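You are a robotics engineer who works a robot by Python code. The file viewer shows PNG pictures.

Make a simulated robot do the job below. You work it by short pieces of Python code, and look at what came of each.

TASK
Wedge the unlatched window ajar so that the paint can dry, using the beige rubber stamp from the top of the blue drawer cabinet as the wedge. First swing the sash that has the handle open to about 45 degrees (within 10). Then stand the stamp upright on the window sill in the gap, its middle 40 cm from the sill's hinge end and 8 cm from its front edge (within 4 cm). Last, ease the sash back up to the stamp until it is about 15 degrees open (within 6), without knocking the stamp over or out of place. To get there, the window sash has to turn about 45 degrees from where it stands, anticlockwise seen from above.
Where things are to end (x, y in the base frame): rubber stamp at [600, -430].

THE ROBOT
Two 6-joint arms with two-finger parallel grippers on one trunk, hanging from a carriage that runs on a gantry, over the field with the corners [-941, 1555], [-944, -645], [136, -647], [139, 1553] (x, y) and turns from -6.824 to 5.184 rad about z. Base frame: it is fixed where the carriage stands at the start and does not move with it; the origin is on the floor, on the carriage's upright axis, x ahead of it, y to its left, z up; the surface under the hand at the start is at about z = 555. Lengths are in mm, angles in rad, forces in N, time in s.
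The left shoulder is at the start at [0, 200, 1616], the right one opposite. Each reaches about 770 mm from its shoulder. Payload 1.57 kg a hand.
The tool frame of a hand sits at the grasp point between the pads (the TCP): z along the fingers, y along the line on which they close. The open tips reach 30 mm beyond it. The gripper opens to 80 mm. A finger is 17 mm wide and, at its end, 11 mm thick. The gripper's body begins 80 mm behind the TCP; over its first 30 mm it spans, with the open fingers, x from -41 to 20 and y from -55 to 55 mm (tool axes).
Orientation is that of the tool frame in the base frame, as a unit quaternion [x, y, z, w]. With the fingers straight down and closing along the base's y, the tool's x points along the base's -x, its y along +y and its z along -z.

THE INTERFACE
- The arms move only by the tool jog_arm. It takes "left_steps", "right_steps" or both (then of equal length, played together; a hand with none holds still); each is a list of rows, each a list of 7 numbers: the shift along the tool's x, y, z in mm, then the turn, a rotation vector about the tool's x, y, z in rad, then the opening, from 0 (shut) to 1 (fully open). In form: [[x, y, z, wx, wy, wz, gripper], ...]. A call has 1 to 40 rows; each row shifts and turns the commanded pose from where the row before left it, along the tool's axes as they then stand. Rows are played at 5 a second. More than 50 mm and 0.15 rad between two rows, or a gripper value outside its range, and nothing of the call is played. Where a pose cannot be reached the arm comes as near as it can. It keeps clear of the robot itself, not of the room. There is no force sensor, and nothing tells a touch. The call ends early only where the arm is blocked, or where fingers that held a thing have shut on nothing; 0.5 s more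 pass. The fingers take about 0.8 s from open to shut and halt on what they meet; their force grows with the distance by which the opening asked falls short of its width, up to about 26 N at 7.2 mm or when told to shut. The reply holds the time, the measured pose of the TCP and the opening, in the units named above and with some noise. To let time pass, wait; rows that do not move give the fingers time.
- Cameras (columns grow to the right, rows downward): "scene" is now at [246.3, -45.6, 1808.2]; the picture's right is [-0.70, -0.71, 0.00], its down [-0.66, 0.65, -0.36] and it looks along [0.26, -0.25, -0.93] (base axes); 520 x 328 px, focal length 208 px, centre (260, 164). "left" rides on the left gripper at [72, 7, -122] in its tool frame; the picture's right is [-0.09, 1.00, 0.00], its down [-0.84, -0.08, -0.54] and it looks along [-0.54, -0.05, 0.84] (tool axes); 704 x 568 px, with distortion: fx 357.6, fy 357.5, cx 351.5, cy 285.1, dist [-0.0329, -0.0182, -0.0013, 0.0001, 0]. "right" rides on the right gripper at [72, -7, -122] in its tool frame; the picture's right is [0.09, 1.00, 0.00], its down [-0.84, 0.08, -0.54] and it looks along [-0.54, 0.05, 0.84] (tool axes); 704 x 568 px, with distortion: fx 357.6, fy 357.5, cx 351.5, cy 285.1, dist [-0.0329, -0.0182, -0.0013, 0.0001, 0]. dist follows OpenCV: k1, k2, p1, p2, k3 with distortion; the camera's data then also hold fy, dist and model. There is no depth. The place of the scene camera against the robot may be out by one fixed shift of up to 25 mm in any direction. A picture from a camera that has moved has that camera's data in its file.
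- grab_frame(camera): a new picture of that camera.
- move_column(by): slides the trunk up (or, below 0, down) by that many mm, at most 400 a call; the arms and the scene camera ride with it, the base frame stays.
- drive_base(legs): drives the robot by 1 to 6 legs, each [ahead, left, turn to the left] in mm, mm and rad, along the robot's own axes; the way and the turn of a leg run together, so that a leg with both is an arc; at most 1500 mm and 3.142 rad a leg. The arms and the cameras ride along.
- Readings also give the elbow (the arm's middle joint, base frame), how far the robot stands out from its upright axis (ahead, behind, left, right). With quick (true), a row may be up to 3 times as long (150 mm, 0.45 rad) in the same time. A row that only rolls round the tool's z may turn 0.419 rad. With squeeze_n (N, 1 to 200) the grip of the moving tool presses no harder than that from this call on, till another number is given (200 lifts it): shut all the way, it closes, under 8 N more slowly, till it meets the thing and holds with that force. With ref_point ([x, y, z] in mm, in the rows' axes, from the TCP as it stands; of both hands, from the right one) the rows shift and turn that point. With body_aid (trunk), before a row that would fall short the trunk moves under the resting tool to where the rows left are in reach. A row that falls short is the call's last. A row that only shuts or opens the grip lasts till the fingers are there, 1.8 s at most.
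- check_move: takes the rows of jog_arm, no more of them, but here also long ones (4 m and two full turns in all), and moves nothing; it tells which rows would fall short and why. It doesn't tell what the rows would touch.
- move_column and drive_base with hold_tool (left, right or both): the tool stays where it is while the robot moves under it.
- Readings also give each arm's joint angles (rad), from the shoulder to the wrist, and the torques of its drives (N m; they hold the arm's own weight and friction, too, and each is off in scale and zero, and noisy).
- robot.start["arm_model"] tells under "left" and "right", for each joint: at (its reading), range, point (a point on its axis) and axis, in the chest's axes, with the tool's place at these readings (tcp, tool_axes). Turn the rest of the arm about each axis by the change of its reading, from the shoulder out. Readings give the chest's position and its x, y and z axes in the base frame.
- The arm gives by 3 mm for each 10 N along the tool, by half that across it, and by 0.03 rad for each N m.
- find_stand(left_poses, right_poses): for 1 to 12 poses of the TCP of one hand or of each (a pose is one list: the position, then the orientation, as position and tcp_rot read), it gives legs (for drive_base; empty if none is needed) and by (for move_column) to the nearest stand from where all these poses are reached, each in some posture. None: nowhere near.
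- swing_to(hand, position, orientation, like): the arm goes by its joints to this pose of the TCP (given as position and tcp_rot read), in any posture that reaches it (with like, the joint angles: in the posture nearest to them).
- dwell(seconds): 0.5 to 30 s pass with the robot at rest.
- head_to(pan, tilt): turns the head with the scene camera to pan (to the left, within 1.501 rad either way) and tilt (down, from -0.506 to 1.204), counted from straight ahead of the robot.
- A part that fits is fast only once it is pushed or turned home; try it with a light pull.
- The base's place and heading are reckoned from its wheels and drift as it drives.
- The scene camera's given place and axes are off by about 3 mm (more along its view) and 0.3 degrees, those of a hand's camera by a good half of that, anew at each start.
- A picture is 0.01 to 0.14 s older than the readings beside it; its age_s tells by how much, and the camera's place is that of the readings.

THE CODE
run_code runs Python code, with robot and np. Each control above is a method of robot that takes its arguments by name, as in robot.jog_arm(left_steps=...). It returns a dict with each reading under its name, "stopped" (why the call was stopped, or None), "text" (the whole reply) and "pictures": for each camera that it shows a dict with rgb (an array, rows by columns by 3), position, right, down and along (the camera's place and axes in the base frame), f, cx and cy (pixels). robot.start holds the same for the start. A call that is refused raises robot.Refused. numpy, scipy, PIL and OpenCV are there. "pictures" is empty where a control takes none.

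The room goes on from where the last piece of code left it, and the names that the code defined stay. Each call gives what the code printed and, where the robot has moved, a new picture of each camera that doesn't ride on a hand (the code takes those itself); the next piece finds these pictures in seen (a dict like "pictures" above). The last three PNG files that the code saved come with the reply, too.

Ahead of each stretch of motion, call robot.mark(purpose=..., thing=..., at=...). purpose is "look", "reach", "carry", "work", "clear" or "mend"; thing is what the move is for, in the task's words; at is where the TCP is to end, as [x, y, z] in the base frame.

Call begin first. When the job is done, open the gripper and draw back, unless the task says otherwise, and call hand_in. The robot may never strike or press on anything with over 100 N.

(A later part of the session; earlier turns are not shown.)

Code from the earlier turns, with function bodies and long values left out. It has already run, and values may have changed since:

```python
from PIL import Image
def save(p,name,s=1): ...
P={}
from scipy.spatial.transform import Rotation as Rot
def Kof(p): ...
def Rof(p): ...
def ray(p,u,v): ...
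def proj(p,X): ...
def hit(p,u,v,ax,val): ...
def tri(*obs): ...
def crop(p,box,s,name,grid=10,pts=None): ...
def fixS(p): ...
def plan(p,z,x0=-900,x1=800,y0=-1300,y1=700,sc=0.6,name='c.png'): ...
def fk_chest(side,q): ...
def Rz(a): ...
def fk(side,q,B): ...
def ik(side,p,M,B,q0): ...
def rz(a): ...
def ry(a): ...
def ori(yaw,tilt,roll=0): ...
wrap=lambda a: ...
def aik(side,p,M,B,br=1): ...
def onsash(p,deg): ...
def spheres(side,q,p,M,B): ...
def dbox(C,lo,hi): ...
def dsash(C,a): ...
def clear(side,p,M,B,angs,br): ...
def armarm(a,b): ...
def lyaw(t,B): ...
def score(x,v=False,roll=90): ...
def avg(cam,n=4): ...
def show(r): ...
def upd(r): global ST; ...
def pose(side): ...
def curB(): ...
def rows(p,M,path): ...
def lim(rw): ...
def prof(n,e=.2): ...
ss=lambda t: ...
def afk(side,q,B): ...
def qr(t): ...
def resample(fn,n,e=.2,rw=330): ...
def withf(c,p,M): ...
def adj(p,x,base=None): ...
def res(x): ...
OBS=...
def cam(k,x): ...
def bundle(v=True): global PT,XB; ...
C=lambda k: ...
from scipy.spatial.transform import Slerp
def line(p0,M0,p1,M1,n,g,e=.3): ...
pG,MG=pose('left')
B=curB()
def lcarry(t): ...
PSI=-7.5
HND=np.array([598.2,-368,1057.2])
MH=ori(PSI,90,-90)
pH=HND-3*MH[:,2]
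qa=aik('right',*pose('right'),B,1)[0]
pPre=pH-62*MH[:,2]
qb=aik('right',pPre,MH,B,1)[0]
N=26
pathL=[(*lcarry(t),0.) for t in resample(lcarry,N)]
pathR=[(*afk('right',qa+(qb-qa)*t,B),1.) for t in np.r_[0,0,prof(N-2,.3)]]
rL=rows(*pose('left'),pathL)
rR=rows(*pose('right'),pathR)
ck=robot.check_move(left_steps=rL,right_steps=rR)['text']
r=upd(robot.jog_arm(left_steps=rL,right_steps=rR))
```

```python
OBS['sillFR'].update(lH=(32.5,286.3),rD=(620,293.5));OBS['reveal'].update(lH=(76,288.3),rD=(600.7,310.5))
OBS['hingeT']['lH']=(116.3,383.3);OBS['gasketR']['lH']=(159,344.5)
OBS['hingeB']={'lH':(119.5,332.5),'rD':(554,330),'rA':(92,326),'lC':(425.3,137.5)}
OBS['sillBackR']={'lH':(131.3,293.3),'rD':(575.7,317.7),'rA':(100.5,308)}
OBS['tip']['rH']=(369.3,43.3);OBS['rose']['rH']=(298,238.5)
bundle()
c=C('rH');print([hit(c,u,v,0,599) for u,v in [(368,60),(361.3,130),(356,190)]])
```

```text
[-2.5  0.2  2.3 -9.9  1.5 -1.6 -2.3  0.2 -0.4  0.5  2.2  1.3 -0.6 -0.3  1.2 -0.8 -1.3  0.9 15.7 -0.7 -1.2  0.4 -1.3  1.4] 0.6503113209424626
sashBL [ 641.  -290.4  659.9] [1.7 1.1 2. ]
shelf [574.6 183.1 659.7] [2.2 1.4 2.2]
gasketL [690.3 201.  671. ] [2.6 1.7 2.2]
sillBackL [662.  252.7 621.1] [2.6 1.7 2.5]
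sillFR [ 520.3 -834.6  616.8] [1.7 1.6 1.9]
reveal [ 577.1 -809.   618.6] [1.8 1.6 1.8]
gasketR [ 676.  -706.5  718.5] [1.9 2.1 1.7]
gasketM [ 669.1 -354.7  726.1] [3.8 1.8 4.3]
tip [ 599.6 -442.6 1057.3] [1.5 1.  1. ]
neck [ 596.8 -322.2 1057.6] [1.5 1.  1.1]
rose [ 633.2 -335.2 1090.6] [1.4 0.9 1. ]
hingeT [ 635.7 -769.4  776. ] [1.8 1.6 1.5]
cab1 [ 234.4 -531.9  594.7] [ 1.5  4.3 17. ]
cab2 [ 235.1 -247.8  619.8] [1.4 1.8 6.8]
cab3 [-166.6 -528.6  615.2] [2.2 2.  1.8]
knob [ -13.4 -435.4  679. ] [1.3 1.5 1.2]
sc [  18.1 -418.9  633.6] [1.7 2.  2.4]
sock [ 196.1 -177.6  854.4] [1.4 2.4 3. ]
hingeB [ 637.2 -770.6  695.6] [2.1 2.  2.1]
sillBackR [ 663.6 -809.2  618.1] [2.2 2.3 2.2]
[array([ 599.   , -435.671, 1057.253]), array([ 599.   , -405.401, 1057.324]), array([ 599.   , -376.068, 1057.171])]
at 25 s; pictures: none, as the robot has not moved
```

```python
HG=np.array([636,-770,0.])
path=line(*pose('right'),pH,MH,5,1.)
path=[(p,M,g) for (p,M,_),g in zip(path,[.9,.8,.7,.6,.5])]
rw=rows(*pose('right'),path)+[[0,0,0,0,0,0,0.]]
robot.mark(purpose='reach',thing='handle of the window sash',at=[float(v) for v in pH])
r=upd(robot.jog_arm(right_steps=rw));print(r['stopped'],r['right_position'],pH,r['right_gripper_width'],r['left_gripper_width'],r['right_joint torques'])
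P['rI']=robot.grab_frame(camera='right')['pictures']['right'];save(P['rI'],'a.png',1.2)
assert r['stopped'] is None and 11<r['right_gripper_width']<23
pH0,MH0=pose('right')
def arc(a0,a1,n,g=0.,e=.3): return [(onsash(pH0,a0+(a1-a0)*t),rz(np.radians(a0+(a1-a0)*t))@MH0,g) for t in prof(n,e)]
path=arc(0,45,22);rw=rows(pH0,MH0,path)
ck=robot.check_move(right_steps=rw)['text'];print(lim(rw),ck);assert 'every row' in ck
robot.mark(purpose='work',thing='window sash',at=[float(v) for v in path[-1][0]])
r=upd(robot.jog_arm(right_steps=rw));show(r);print(path[-1][0])
P['lJ']=avg('left');P['rJ']=avg('right');P['sJ']=avg('scene')
save(P['lJ'],'b.png',1.5);save(P['sJ'],'c.png',3)
Image.fromarray(np.hstack([P['rI']['rgb'],P['rJ']['rgb']]).astype(np.uint8)).save('a.png')
```

```text
None [595.5, -369.0, 1059.3] [ 595.226 -367.608 1057.2  ] 16.6 30.0 [0.07, 13.43, 0.88, 6.57, 0.15, -1.04, 0.02]
(22, np.float64(18.4), np.float64(0.046)) every row is in reach
None t: 32.5
left_position: [544.6, -188.6, 736.8]
left_tcp_rot: [0.292, 0.878, -0.118, 0.36]
left_gripper_width: 30.0
left_joint angles: [0.415, -0.407, 0.0, 1.96, -0.016, -0.778, 0.017]
left_joint torques: [0.0, 1.58, -0.23, 3.89, -0.13, 0.94, 0.16]
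left_elbow: [229.2, 48.4, 935.4]
right_position: [325.5, -514.6, 1058.3]
right_tcp_rot: [-0.634, 0.31, -0.315, 0.635]
right_gripper_width: 16.6
right_joint angles: [0.098, 0.888, 0.0, 0.803, -1.536, 1.82, 0.122]
right_joint torques: [0.84, 11.1, 0.59, 3.89, 0.61, 1.88, -0.23]
right_elbow: [52.3, -431.6, 1060.6]
right joints allow a turn about the tool's z of: [2.793, -3.142]
trunk travel left (down, up): [-226.0, 410.0]
robot x, y, heading: [126.9, -100.4, -1.072]
stands out: [575.0, 143.0, 360.0, 287.0]
chest position: [126.7, -102.1, 1226.8]
chest axes: [[0.4809, -0.8768, 0.0011], [0.8768, 0.4809, 0.0004], [-0.0009, 0.0007, 1.0]]
head pan, tilt: [-0.099, 1.058]
[ 323.812 -515.088 1059.3  ]
at 32 s; pictures: scene, b.png, c.png, a.png
```

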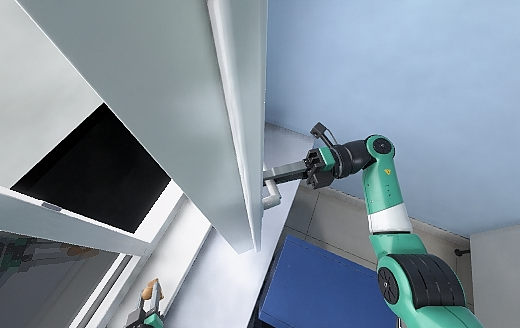

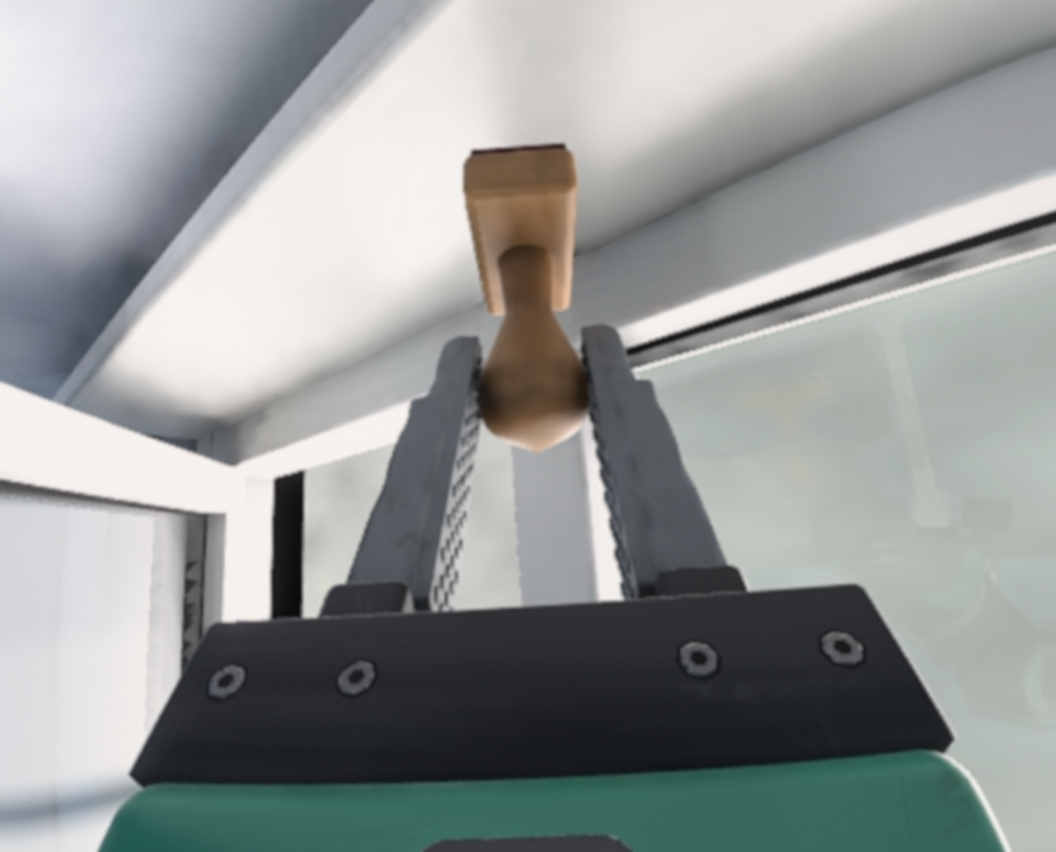

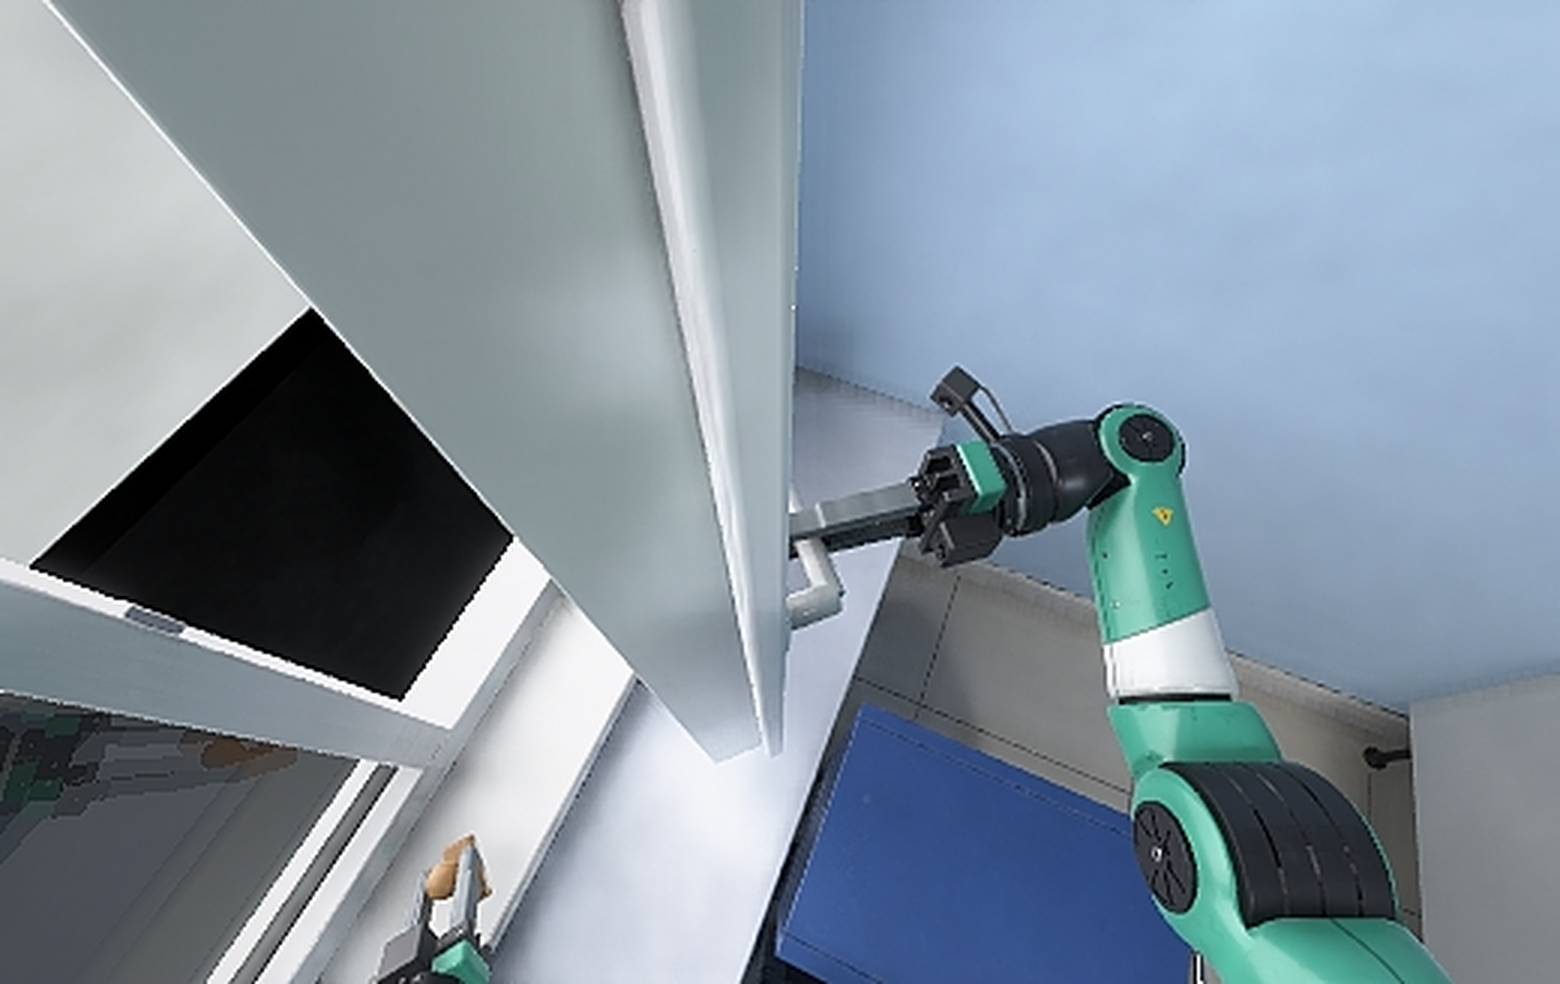

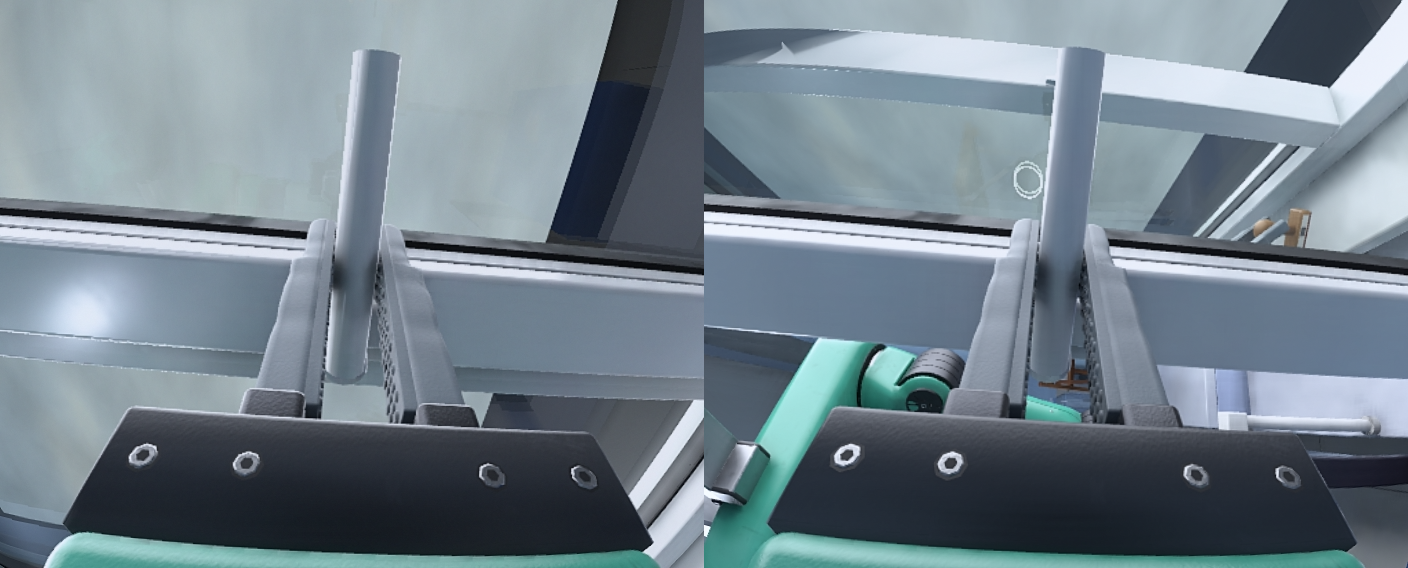

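```python
crop(P['sJ'],(120,170,290,270),7,'a.png')
crop(P['lJ'],(0,230,230,400),5,'b.png')
def loc(p,a): return rz(-np.radians(a))@(np.array(p)-HG)
def ang():
    p,_=pose('right');a=p-HG;b=pH0-HG;return np.degrees(np.arctan2(a[1],a[0])-np.arctan2(b[1],b[0]))
A=ang();print(A)
c=C('sJ')
for z in (660,668,675): print(z,loc(hit(c,259.7,251.5,2,z),A),loc(hit(c,239,254.3,2,z),A),loc(hit(c,253.3,248,2,z),A),[loc(hit(C('lJ'),u,v,2,z),A) for u,v in [(0,254.3),(80,282),(157,309.5)]])
```

```text
44.7940153174699
660 [  8.438 479.088 660.   ] [ 76.961 461.297 660.   ] [ 24.776 460.576 660.   ] [array([ 48.218, 302.215, 660.   ]), array([ 55.088, 196.294, 660.   ]), array([ 58.201,  -1.103, 660.   ])]
668 [  8.752 479.872 668.   ] [ 76.558 462.267 668.   ] [ 24.919 461.553 668.   ] [array([ 67.92 , 323.968, 668.   ]), array([ 74.308, 225.474, 668.   ]), array([ 77.203,  41.916, 668.   ])]
675 [  9.027 480.558 675.   ] [ 76.207 463.116 675.   ] [ 25.045 462.409 675.   ] [array([ 85.159, 343.002, 675.   ]), array([ 91.126, 251.006, 675.   ]), array([ 93.83 ,  79.558, 675.   ])]
at 32 s; pictures: a.png, b.png
```

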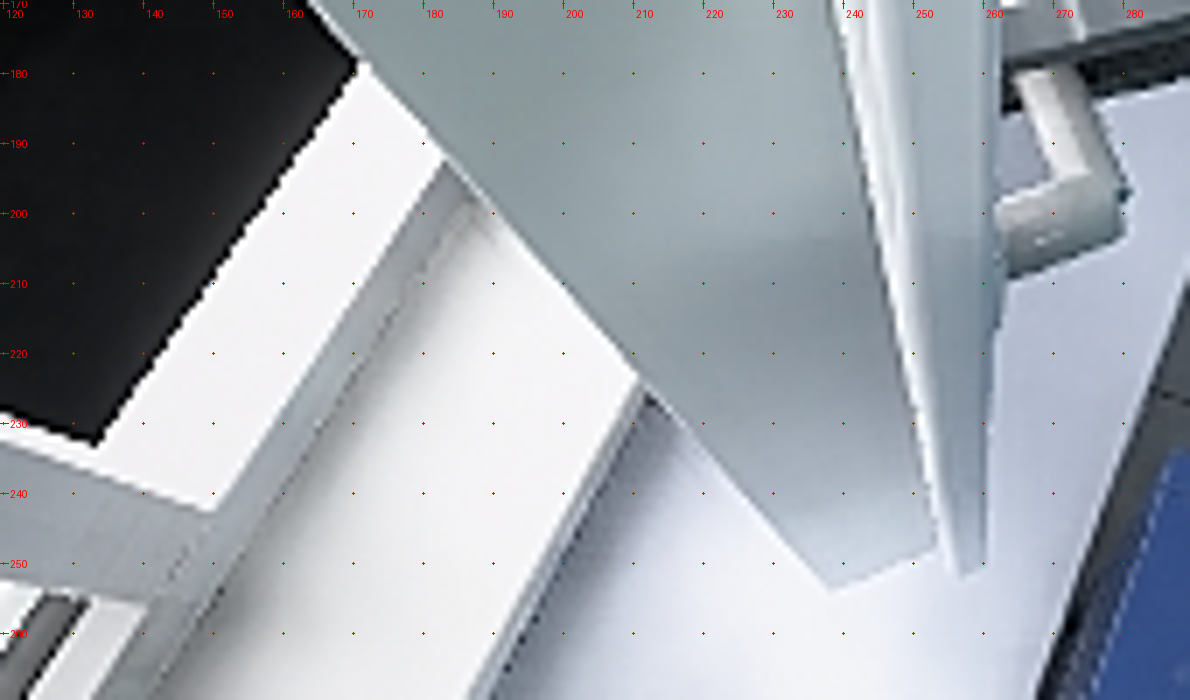

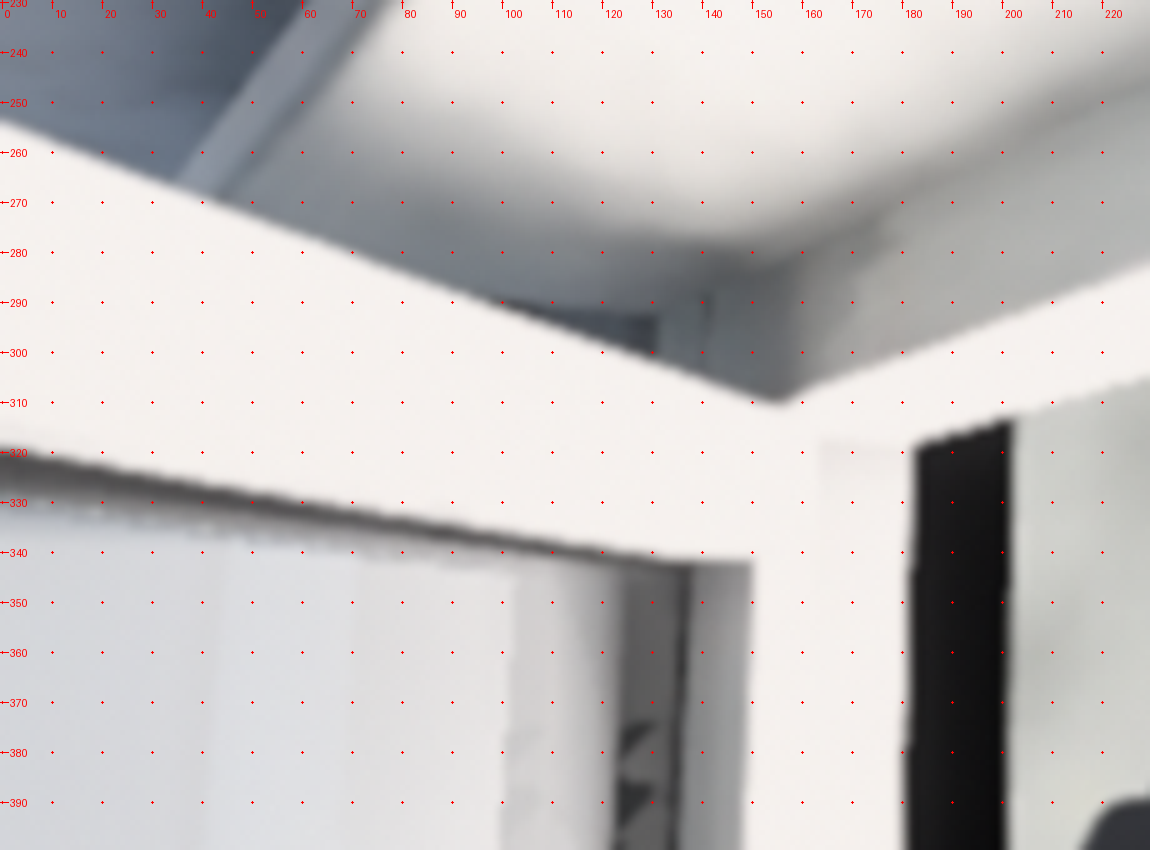

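```python
B=curB();KT=MG.T@(PT['knob']-pG);KT[1]=0;print(KT)
yawG=np.degrees(np.arctan2(MG[1,2],MG[0,2]));print(yawG)
YP=-47;MP=rz(np.radians(YP-yawG))@MG
TG=np.array([620,-421,0.]);pP=TG-MP@KT;pP[2]=690
p0,M0=pose('left');sl=Slerp([0,1],Rot.from_matrix([M0,MP]))
def bez(Ps,t):
    Ps=[np.array(p,float) for p in Ps]
    while len(Ps)>1: Ps=[a+(b-a)*t for a,b in zip(Ps,Ps[1:])]
    return Ps[0]
pA=pP+[0,0,8]
fn=lambda t:(bez([p0,[570,-300,740],[pP[0]-3,pP[1]+4,738],pA],t),sl(float(ss(t/.9))).as_matrix())
path=[(*fn(t),0.) for t in resample(fn,13,.35)]
p,M=pose('right');cr=clear('right',p,M,B,[45],1)
for p,M,g in path:
    c=clear('left',p,M,B,[45],-1);print(p.round(),c['q'],round(c['d']),round(c['room']),c['what'],round(c['sash']),round(armarm(c,cr)))
for w in (30,44): print(w,[(pP+MP@[x,w/2+11,30]).round(1) for x in (-8.5,8.5)])
print([(pP+MP@[x,55,-80]).round(1) for x in (-41,20)])
pl,Ml=pose('left');up=Ml@MG.T@[0,0,1];k=pl+Ml@KT
crop(P['rJ'],(535,195,625,260),12,'a.png',pts=proj(C('rJ'),[k,k+16*up,k-64*up]))
for nm,uv in (('lH',[(390,168.5),(300,212)]),):
    for u,v in uv: print(hit(C(nm),u,v,0,662))
crop(P['lH'],(380,0,704,200),3.5,'b.png',grid=20,pts=proj(C('lH'),[[662,y,620] for y in range(-300,0,20)]))
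```

```text
[-1.029  0.     9.114]
-126.57162605037696
[ 546. -193.  737.] [ 0.399 -0.393  0.     1.949 -0.032 -0.779  0.042] 362 51 ('rail', 4) 212 263
[ 549. -205.  737.] [ 0.351 -0.359  0.     1.929 -0.078 -0.796  0.106] 366 48 ('rail', 4) 204 263
[ 553. -224.  738.] [ 0.292 -0.304  0.     1.893 -0.126 -0.825  0.176] 373 45 ('rail', 4) 192 263
[ 560. -248.  738.] [ 0.239 -0.233  0.     1.842 -0.159 -0.858  0.226] 383 45 ('rail', 4) 180 263
[ 567. -273.  738.] [ 0.2   -0.153  0.     1.777 -0.174 -0.886  0.25 ] 395 48 ('rail', 4) 168 263
[ 574. -298.  737.] [ 0.173 -0.07   0.     1.7   -0.174 -0.906  0.254] 408 55 ('rail', 4) 157 263
[ 582. -322.  736.] [ 0.154  0.016  0.     1.609 -0.165 -0.915  0.246] 424 66 ('rail', 4) 147 263
[ 590. -347.  733.] [ 0.141  0.106  0.     1.5   -0.15  -0.91   0.229] 442 58 ('win', 9) 137 263
[ 598. -371.  729.] [ 0.132  0.2    0.     1.367 -0.132 -0.887  0.209] 461 47 ('win', 9) 127 263
[ 606. -393.  722.] [ 0.125  0.295  0.     1.21  -0.118 -0.839  0.192] 482 37 ('win', 9) 119 263
[ 612. -409.  713.] [ 0.12   0.377  0.     1.045 -0.116 -0.763  0.192] 501 29 ('win', 9) 112 263
[ 615. -415.  702.] [ 0.116  0.428  0.     0.915 -0.129 -0.686  0.21 ] 513 26 ('win', 9) 110 263
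[ 616. -416.  698.] [ 0.116  0.442  0.     0.872 -0.134 -0.657  0.217] 517 26 ('win', 9) 110 263
30 [array([ 651.8, -416.9,  671.6]), array([ 642.6, -407.2,  661.1])]
44 [array([ 656.9, -412.1,  671.5]), array([ 647.7, -402.4,  661. ])]
[array([ 644.2, -366. ,  778.1]), array([ 611.2, -331.1,  740.4])]
[ 662.    -237.799  619.791]
[ 662.    -346.209  620.063]
at 32 s; pictures: a.png, b.png
```

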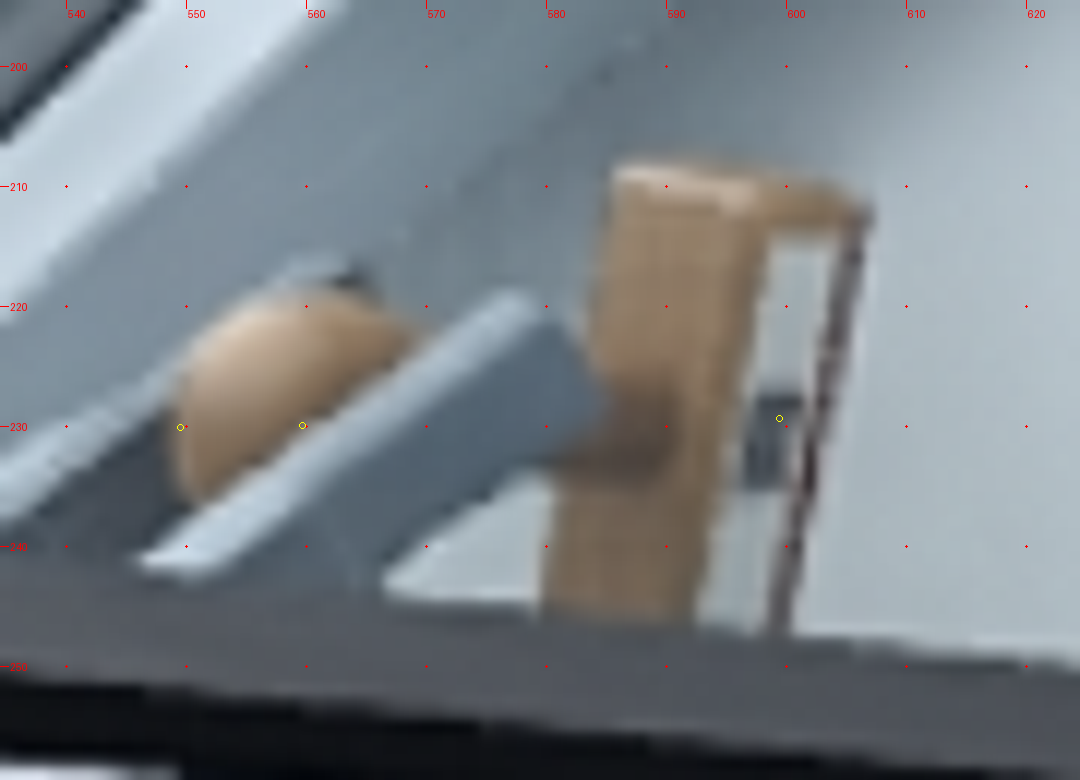

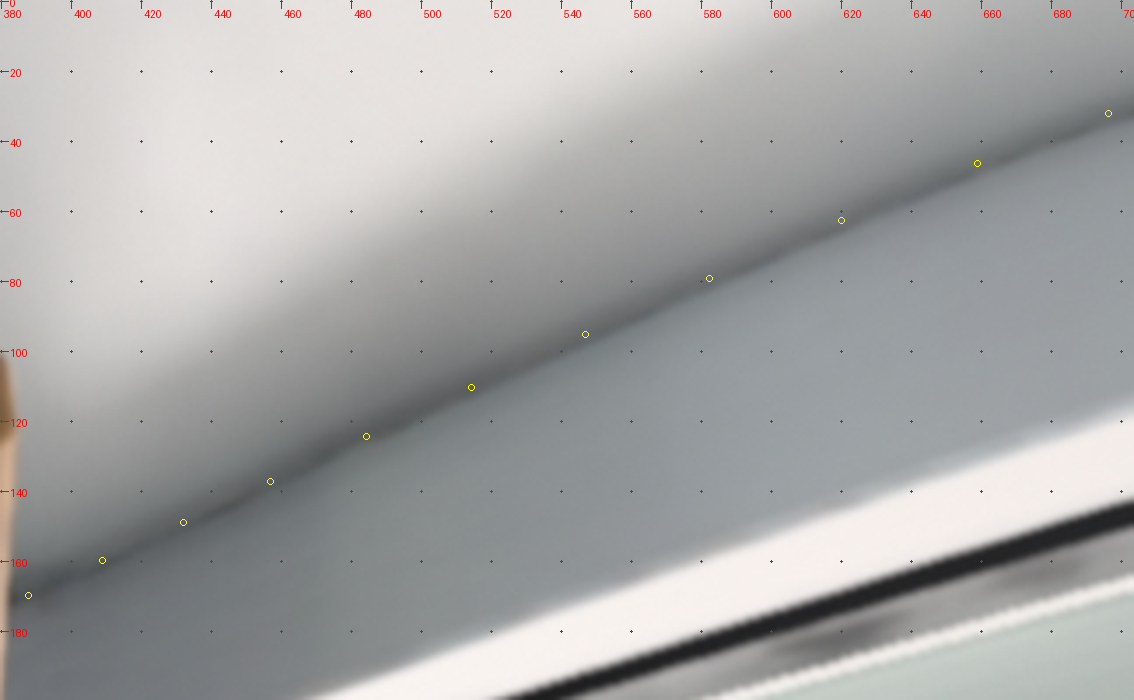

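```python
pA=pP+[-.5,.5,9]
fn=lambda t:(bez([p0,[570,-300,730],[pP[0]-5,pP[1]+8,730],pA],t),sl(float(ss(t/.95))).as_matrix())
path=[(*fn(t),0.) for t in resample(fn,12,.35)]
rw=rows(*pose('left'),path);ck=robot.check_move(left_steps=rw)['text'];print(lim(rw),ck);assert 'every row' in ck
robot.mark(purpose='carry',thing='beige rubber stamp',at=[float(v) for v in pP])
r=upd(robot.jog_arm(left_steps=rw));show(r);print(pA)
pl,Ml=pose('left');print('knob',pl+Ml@KT,'up',Ml@MG.T@[0,0,1])
P['lK']=avg('left');P['rK']=avg('right');P['sK']=avg('scene')
crop(P['lK'],(0,0,704,420),2,'a.png',grid=50,pts=proj(C('lK'),[[662,y,620] for y in range(-800,-250,30)]+[[662,y,670] for y in range(-750,-250,30)]))
save(P['rK'],'b.png',1.5)
```

```text
(12, np.float64(27.5), np.float64(0.035)) every row is in reach
None t: 35.8
left_position: [614.9, -414.8, 698.4]
left_tcp_rot: [0.375, 0.868, -0.134, 0.298]
left_gripper_width: 30.0
left_joint angles: [0.117, 0.426, 0.0, 0.902, -0.119, -0.672, 0.202]
left_joint torques: [0.04, 10.09, -0.35, 3.86, -0.17, 0.87, 0.16]
left_elbow: [390.3, -130.5, 964.7]
right_position: [325.3, -514.9, 1058.3]
right_tcp_rot: [-0.632, 0.311, -0.317, 0.635]
right_gripper_width: 16.6
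right_joint angles: [0.099, 0.885, 0.0, 0.812, -1.534, 1.817, 0.126]
right_joint torques: [0.37, 10.73, 0.91, 4.2, 0.58, 1.71, -0.23]
right_elbow: [53.5, -434.7, 1058.7]
left joints allow a turn about the tool's z of: [3.142, -2.793]
trunk travel left (down, up): [-226.0, 410.0]
robot x, y, heading: [126.9, -100.4, -1.072]
stands out: [575.0, 94.0, 309.0, 288.0]
chest position: [126.6, -101.9, 1226.8]
chest axes: [[0.4809, -0.8768, 0.0009], [0.8768, 0.4809, 0.0004], [-0.0008, 0.0006, 1.0]]
head pan, tilt: [-0.099, 1.058]
[ 615.107 -415.797  699.   ]
knob [ 619.253 -419.541  691.866] up [0.004 0.004 1.   ]
at 36 s; pictures: scene, a.png, b.png
```

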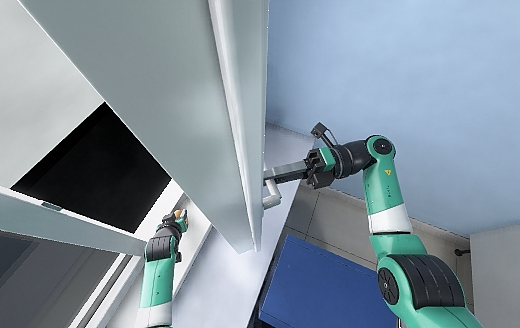

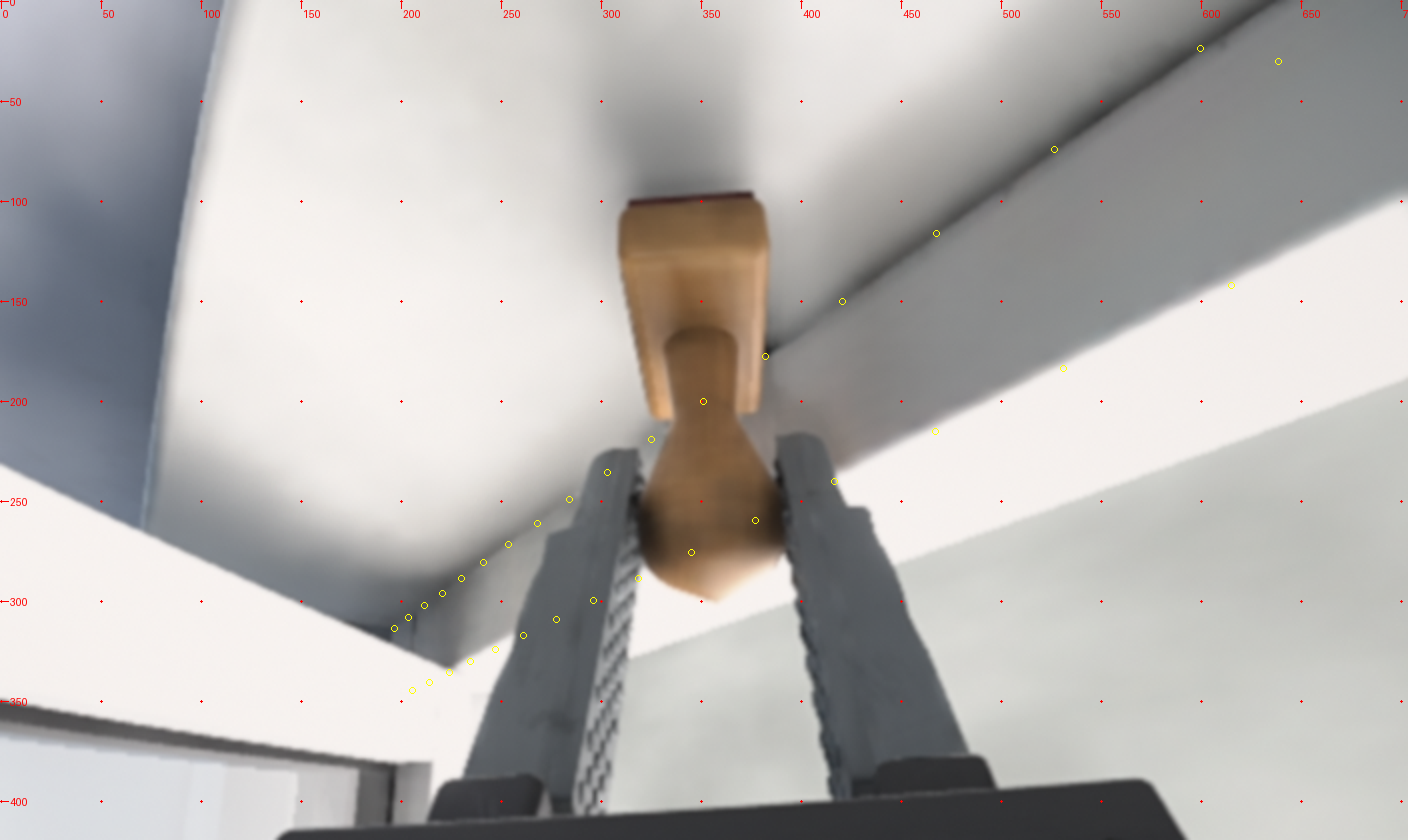

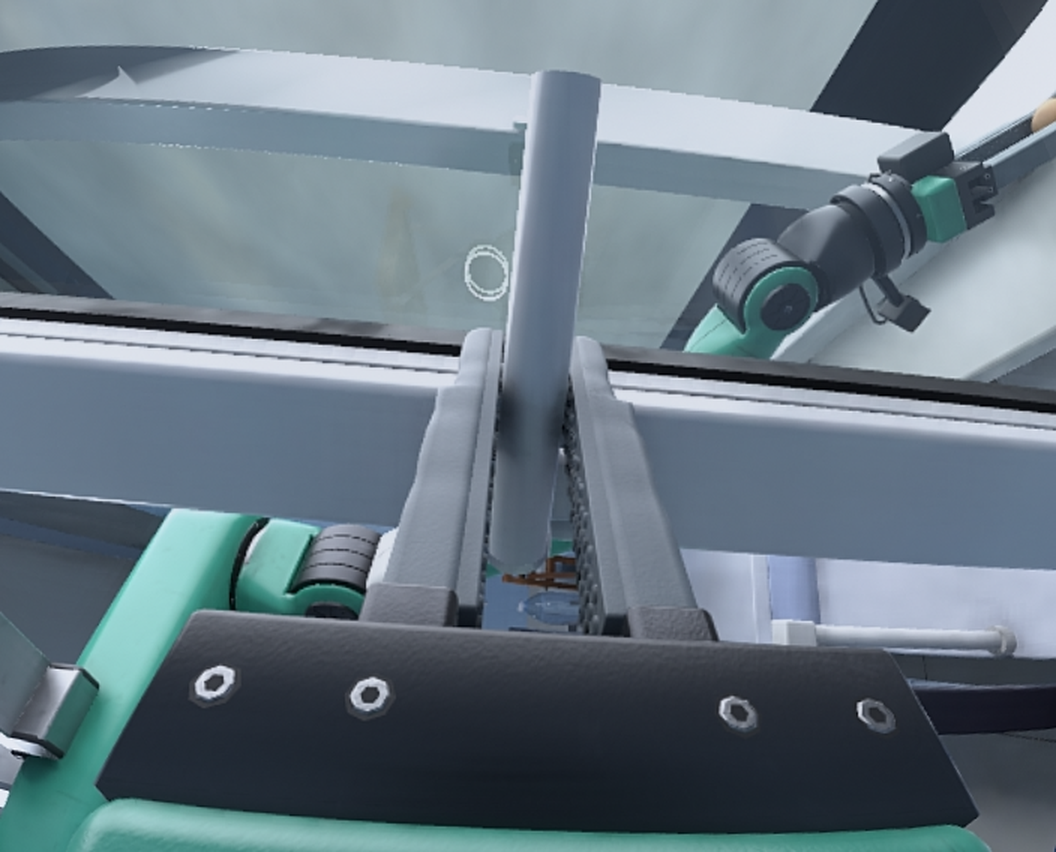

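```python
p0,M0=pose('left');pD=np.array([pP[0],pP[1],689.8])
path=line(p0,M0,pD,MP,3,0.,.5)
rw=rows(p0,M0,path)
r=upd(robot.jog_arm(left_steps=rw));print(r['stopped'],r['left_position'],r['left_gripper_width'],r['left_joint torques'])
P['lL']=robot.grab_frame(camera='left')['pictures']['left']
p0,M0=pose('left');pW=np.array([594,-205,735.]);MW=ori(-46,45);sl=Slerp([0,1],Rot.from_matrix([M0,MW]))
back=-np.array([M0[0,2],M0[1,2],0]);back/=np.linalg.norm(back)
fn=lambda t:(bez([p0,p0+back*45+[0,0,35],p0+back*75+[0,0,42],[580,-300,733],pW],t),sl(float(ss((t-.1)/.7))).as_matrix())
path=[(*fn(t),.56) for t in resample(fn,12,.4)]
k=p0+M0@KT
for p,M,g in path:
    c=clear('left',p,M,B,[45],-1);print(p.round(),round(c['m'],2),round(c['room']),(M.T@(k-p)).round(1))
print(withf(clear('left',pW,MW,B,range(15,46,3),-1),pW,MW)['sash'])
rwB=[[0,0,0,0,0,0,.56]]+rows(p0,M0,path);print(robot.check_move(left_steps=rwB)['text'])
Image.fromarray(np.hstack([P['lK']['rgb'][40:330,250:480],P['lL']['rgb'][40:330,250:480]]).astype(np.uint8)).resize((1380,870),Image.BICUBIC).save('a.png')
```

```text
None [613.0, -416.2, 689.9] 30.0 [0.52, 11.27, -0.25, 3.4, -0.09, 0.92, 0.1]
[ 611. -414.  693.] 0.32 31 [-2.1  0.  13.4]
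[ 603. -406.  700.] 0.24 38 [-5.7 -0.1 25.8]
[ 593. -393.  711.] 0.15 49 [-12.2  -1.3  44.6]
[ 582. -373.  721.] 0.11 62 [-21.2  -7.3  66.7]
[ 577. -347.  728.] 0.11 69 [-30.6 -21.4  87.4]
[ 577. -320.  731.] 0.14 61 [-39.6 -40.5 104. ]
[ 580. -293.  733.] 0.16 53 [-49.  -61.7 118. ]
[ 584. -266.  734.] 0.15 48 [-59.5 -83.4 130.5]
[ 588. -242.  734.] 0.14 45 [ -69.5 -103.4  141.4]
[ 591. -222.  735.] 0.12 44 [ -77.6 -119.3  150.1]
[ 593. -209.  735.] 0.1 43 [ -82.9 -129.6  155.8]
[ 594. -205.  735.] 0.1 43 [ -84.8 -133.1  157.8]
80.76920890519496
every row is in reach
at 37 s; pictures: scene, a.png
```

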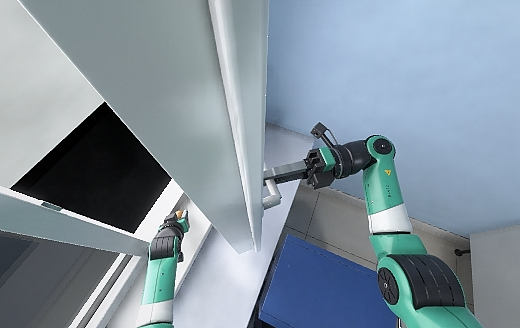

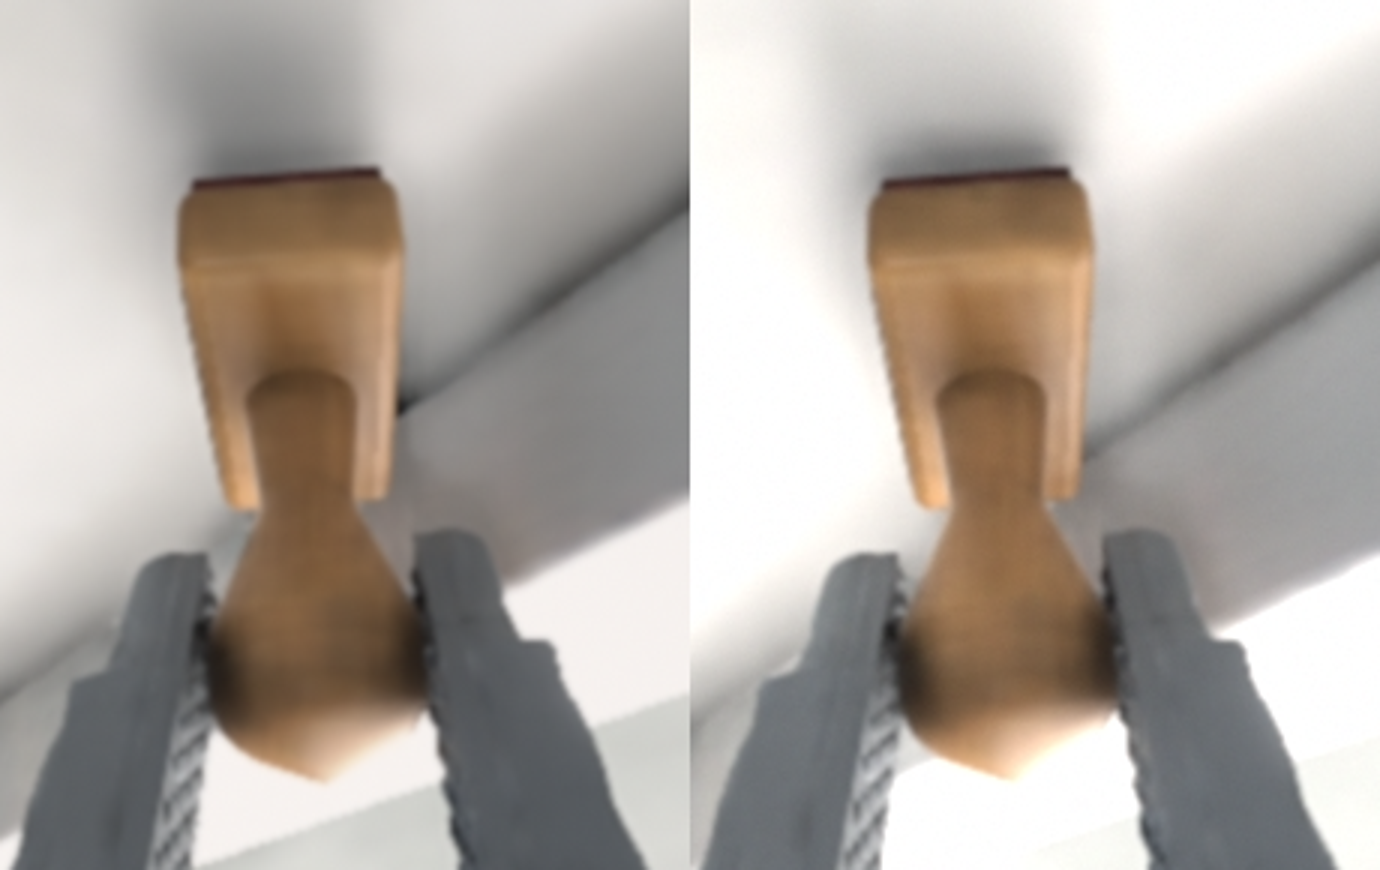

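```python
robot.mark(purpose='clear',thing='beige rubber stamp',at=[float(v) for v in pW])
r=upd(robot.jog_arm(left_steps=rwB));show(r)
KS=k.copy();print(KS)
P['lM']=avg('left');P['sM']=avg('scene');P['rM']=avg('right')
save(P['lM'],'a.png',1.5)
crop(P['lM'],(110,200,270,340),7,'b.png',pts=proj(C('lM'),[KS,KS+[0,0,16]]))
crop(P['sM'],(140,180,230,260),11,'c.png',pts=proj(C('sM'),[KS]))
```

```text
None t: 40.6
left_position: [595.1, -204.6, 735.9]
left_tcp_rot: [0.362, 0.851, -0.149, 0.349]
left_gripper_width: 44.9
left_joint angles: [0.639, -0.223, 0.0, 1.819, 0.34, -0.883, -0.494]
left_joint torques: [0.38, 2.9, -0.26, 3.51, 0.22, 0.87, 0.09]
left_elbow: [273.5, 8.2, 924.3]
right_position: [325.2, -514.9, 1058.3]
right_tcp_rot: [-0.632, 0.31, -0.316, 0.636]
right_gripper_width: 16.6
right_joint angles: [0.098, 0.888, 0.0, 0.801, -1.534, 1.819, 0.12]
right_joint torques: [-0.13, 10.95, 0.66, 4.02, 0.69, 1.77, -0.17]
right_elbow: [51.8, -433.0, 1060.0]
left joints allow a turn about the tool's z of: [2.443, -3.491]
trunk travel left (down, up): [-226.0, 410.0]
robot x, y, heading: [126.9, -100.4, -1.072]
stands out: [575.0, 94.0, 400.0, 288.0]
chest position: [126.5, -102.1, 1226.8]
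chest axes: [[0.4809, -0.8768, 0.001], [0.8768, 0.4809, 0.0003], [-0.0007, 0.0008, 1.0]]
head pan, tilt: [-0.099, 1.058]
[ 617.417 -420.879  683.364]
at 41 s; pictures: scene, a.png, b.png, c.png
```

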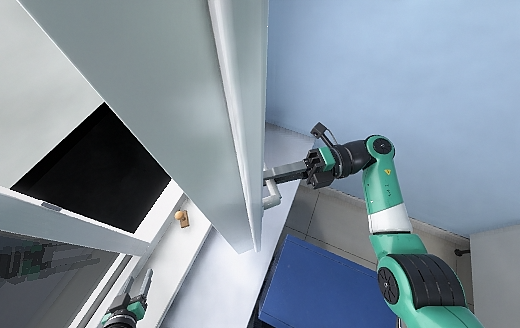

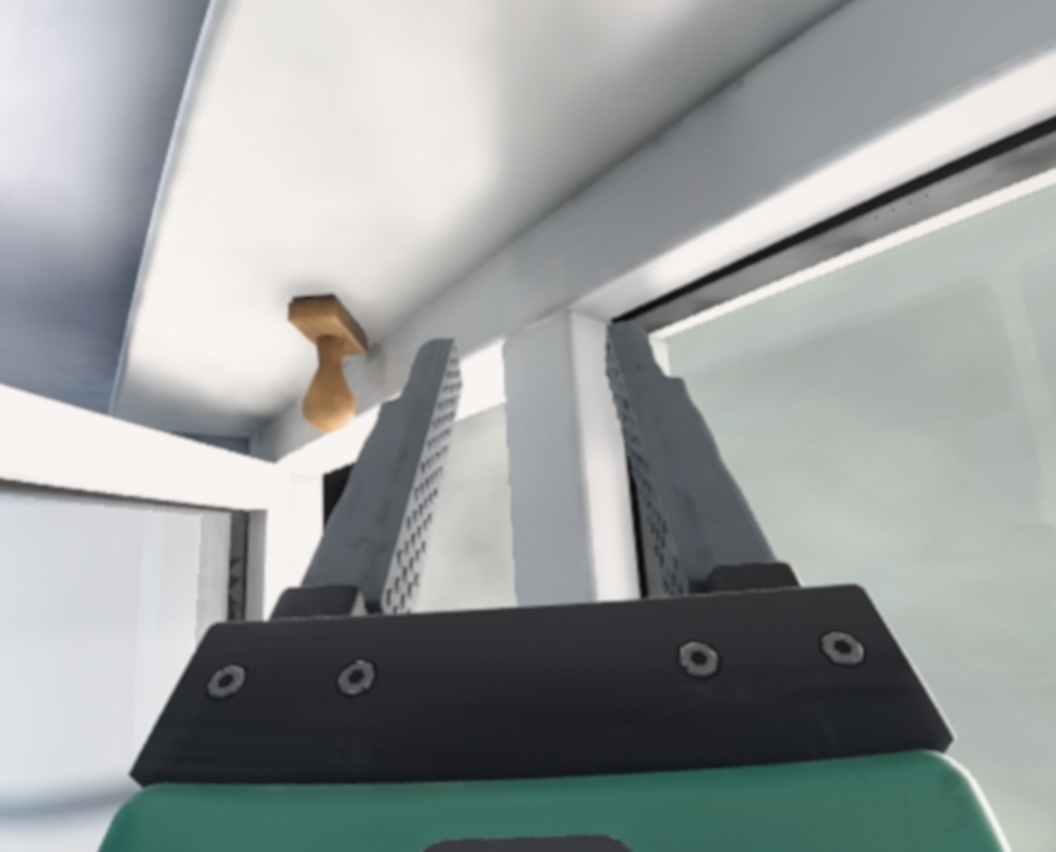

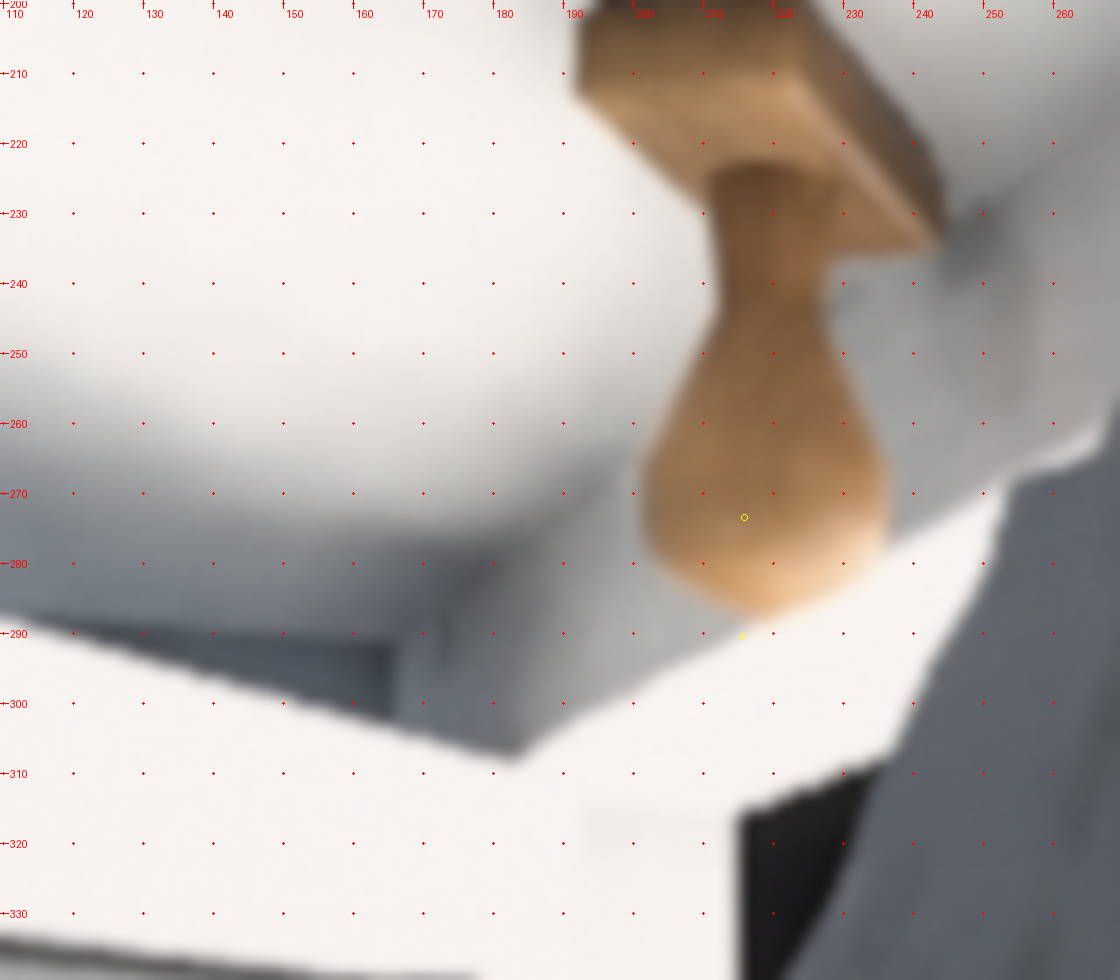

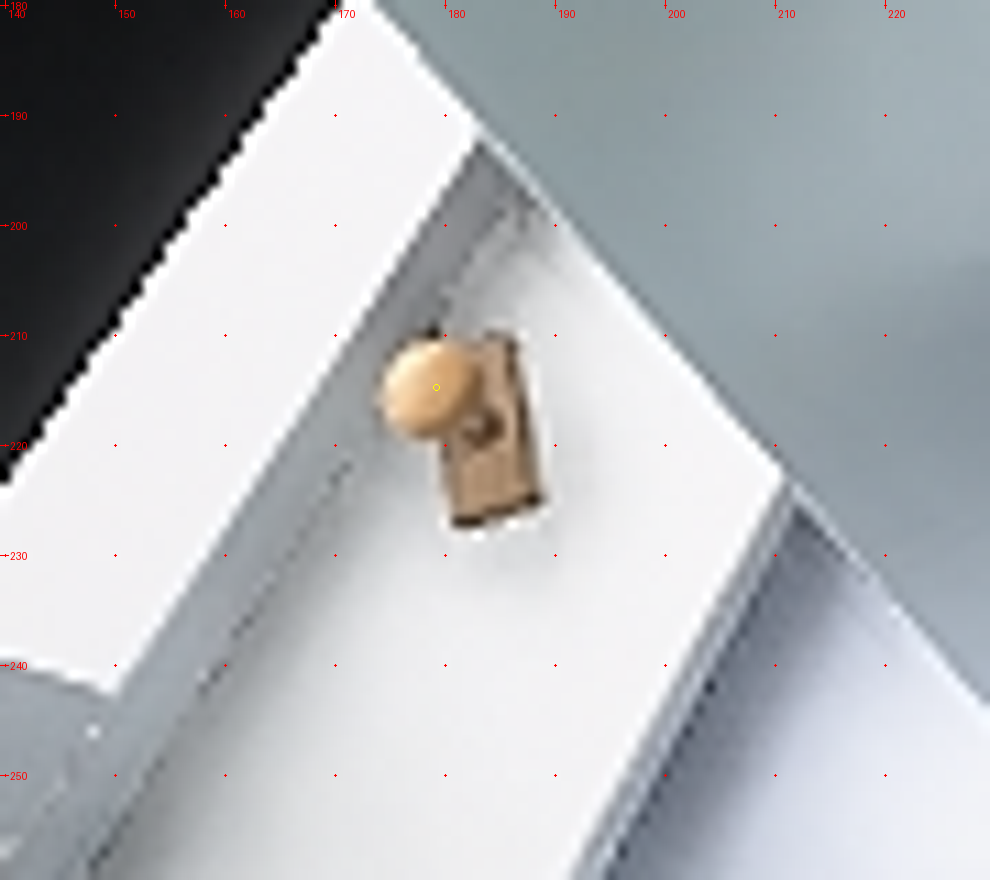

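```python
KS2=tri((C('lM'),218.8,271.5),(C('sM'),178.6,214.8))[0];print(KS2)
A=ang();p0,M0=pose('right')
def arc2(p0,M0,da,n,g=0.,e=.35): return [(onsash(p0,da*t),rz(np.radians(da*t))@M0,g) for t in prof(n,e)]
path=arc2(p0,M0,20.3-A,16);rw=rows(p0,M0,path);ck=robot.check_move(right_steps=rw)['text'];print(A,lim(rw),ck);assert 'every row' in ck
robot.mark(purpose='work',thing='window sash',at=[float(v) for v in onsash(pH0,18.2)])
r=upd(robot.jog_arm(right_steps=rw));show(r);A=ang();print(A)
P['lN']=avg('left');P['sN']=avg('scene');P['rN']=avg('right')
save(P['lN'],'a.png',1.5)
edge=lambda A,off=77,z=671:[onsash(HG+[off,s,z],A) for s in (20,120,220,330,400,462)]+[onsash(HG+[off,462,zz],A) for zz in (700,730,760)]
crop(P['lN'],(110,185,270,345),7,'b.png',pts=proj(C('lN'),edge(A)))
save(P['rN'],'c.png',1.2)
```

```text
[ 619.904 -420.091  681.441]
44.854186944395025 (16, np.float64(14.4), np.float64(0.036)) every row is in reach
None t: 44.1
left_position: [595.2, -204.5, 735.8]
left_tcp_rot: [0.362, 0.852, -0.148, 0.348]
left_gripper_width: 44.9
left_joint angles: [0.637, -0.222, 0.0, 1.819, 0.337, -0.883, -0.49]
left_joint torques: [0.27, 3.63, -0.36, 3.74, 0.24, 0.77, 0.1]
left_elbow: [273.5, 8.2, 924.3]
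right_position: [456.5, -409.2, 1056.9]
right_tcp_rot: [-0.552, 0.439, -0.442, 0.554]
right_gripper_width: 16.6
right_joint angles: [-0.326, 0.464, 0.0, 1.62, -1.89, 1.052, 0.593]
right_joint torques: [-2.25, 7.0, 0.67, 3.11, 0.09, 0.95, -0.16]
right_elbow: [74.7, -309.4, 971.7]
right joints allow a turn about the tool's z of: [2.443, -3.491]
trunk travel left (down, up): [-226.0, 410.0]
robot x, y, heading: [126.9, -100.5, -1.072]
stands out: [485.0, 94.0, 400.0, 280.0]
chest position: [127.6, -100.3, 1225.3]
chest axes: [[0.4808, -0.8768, 0.0006], [0.8768, 0.4808, -0.0002], [-0.0002, 0.0006, 1.0]]
head pan, tilt: [-0.099, 1.058]
20.68342509770607
at 44 s; pictures: scene, a.png, b.png, c.png
```

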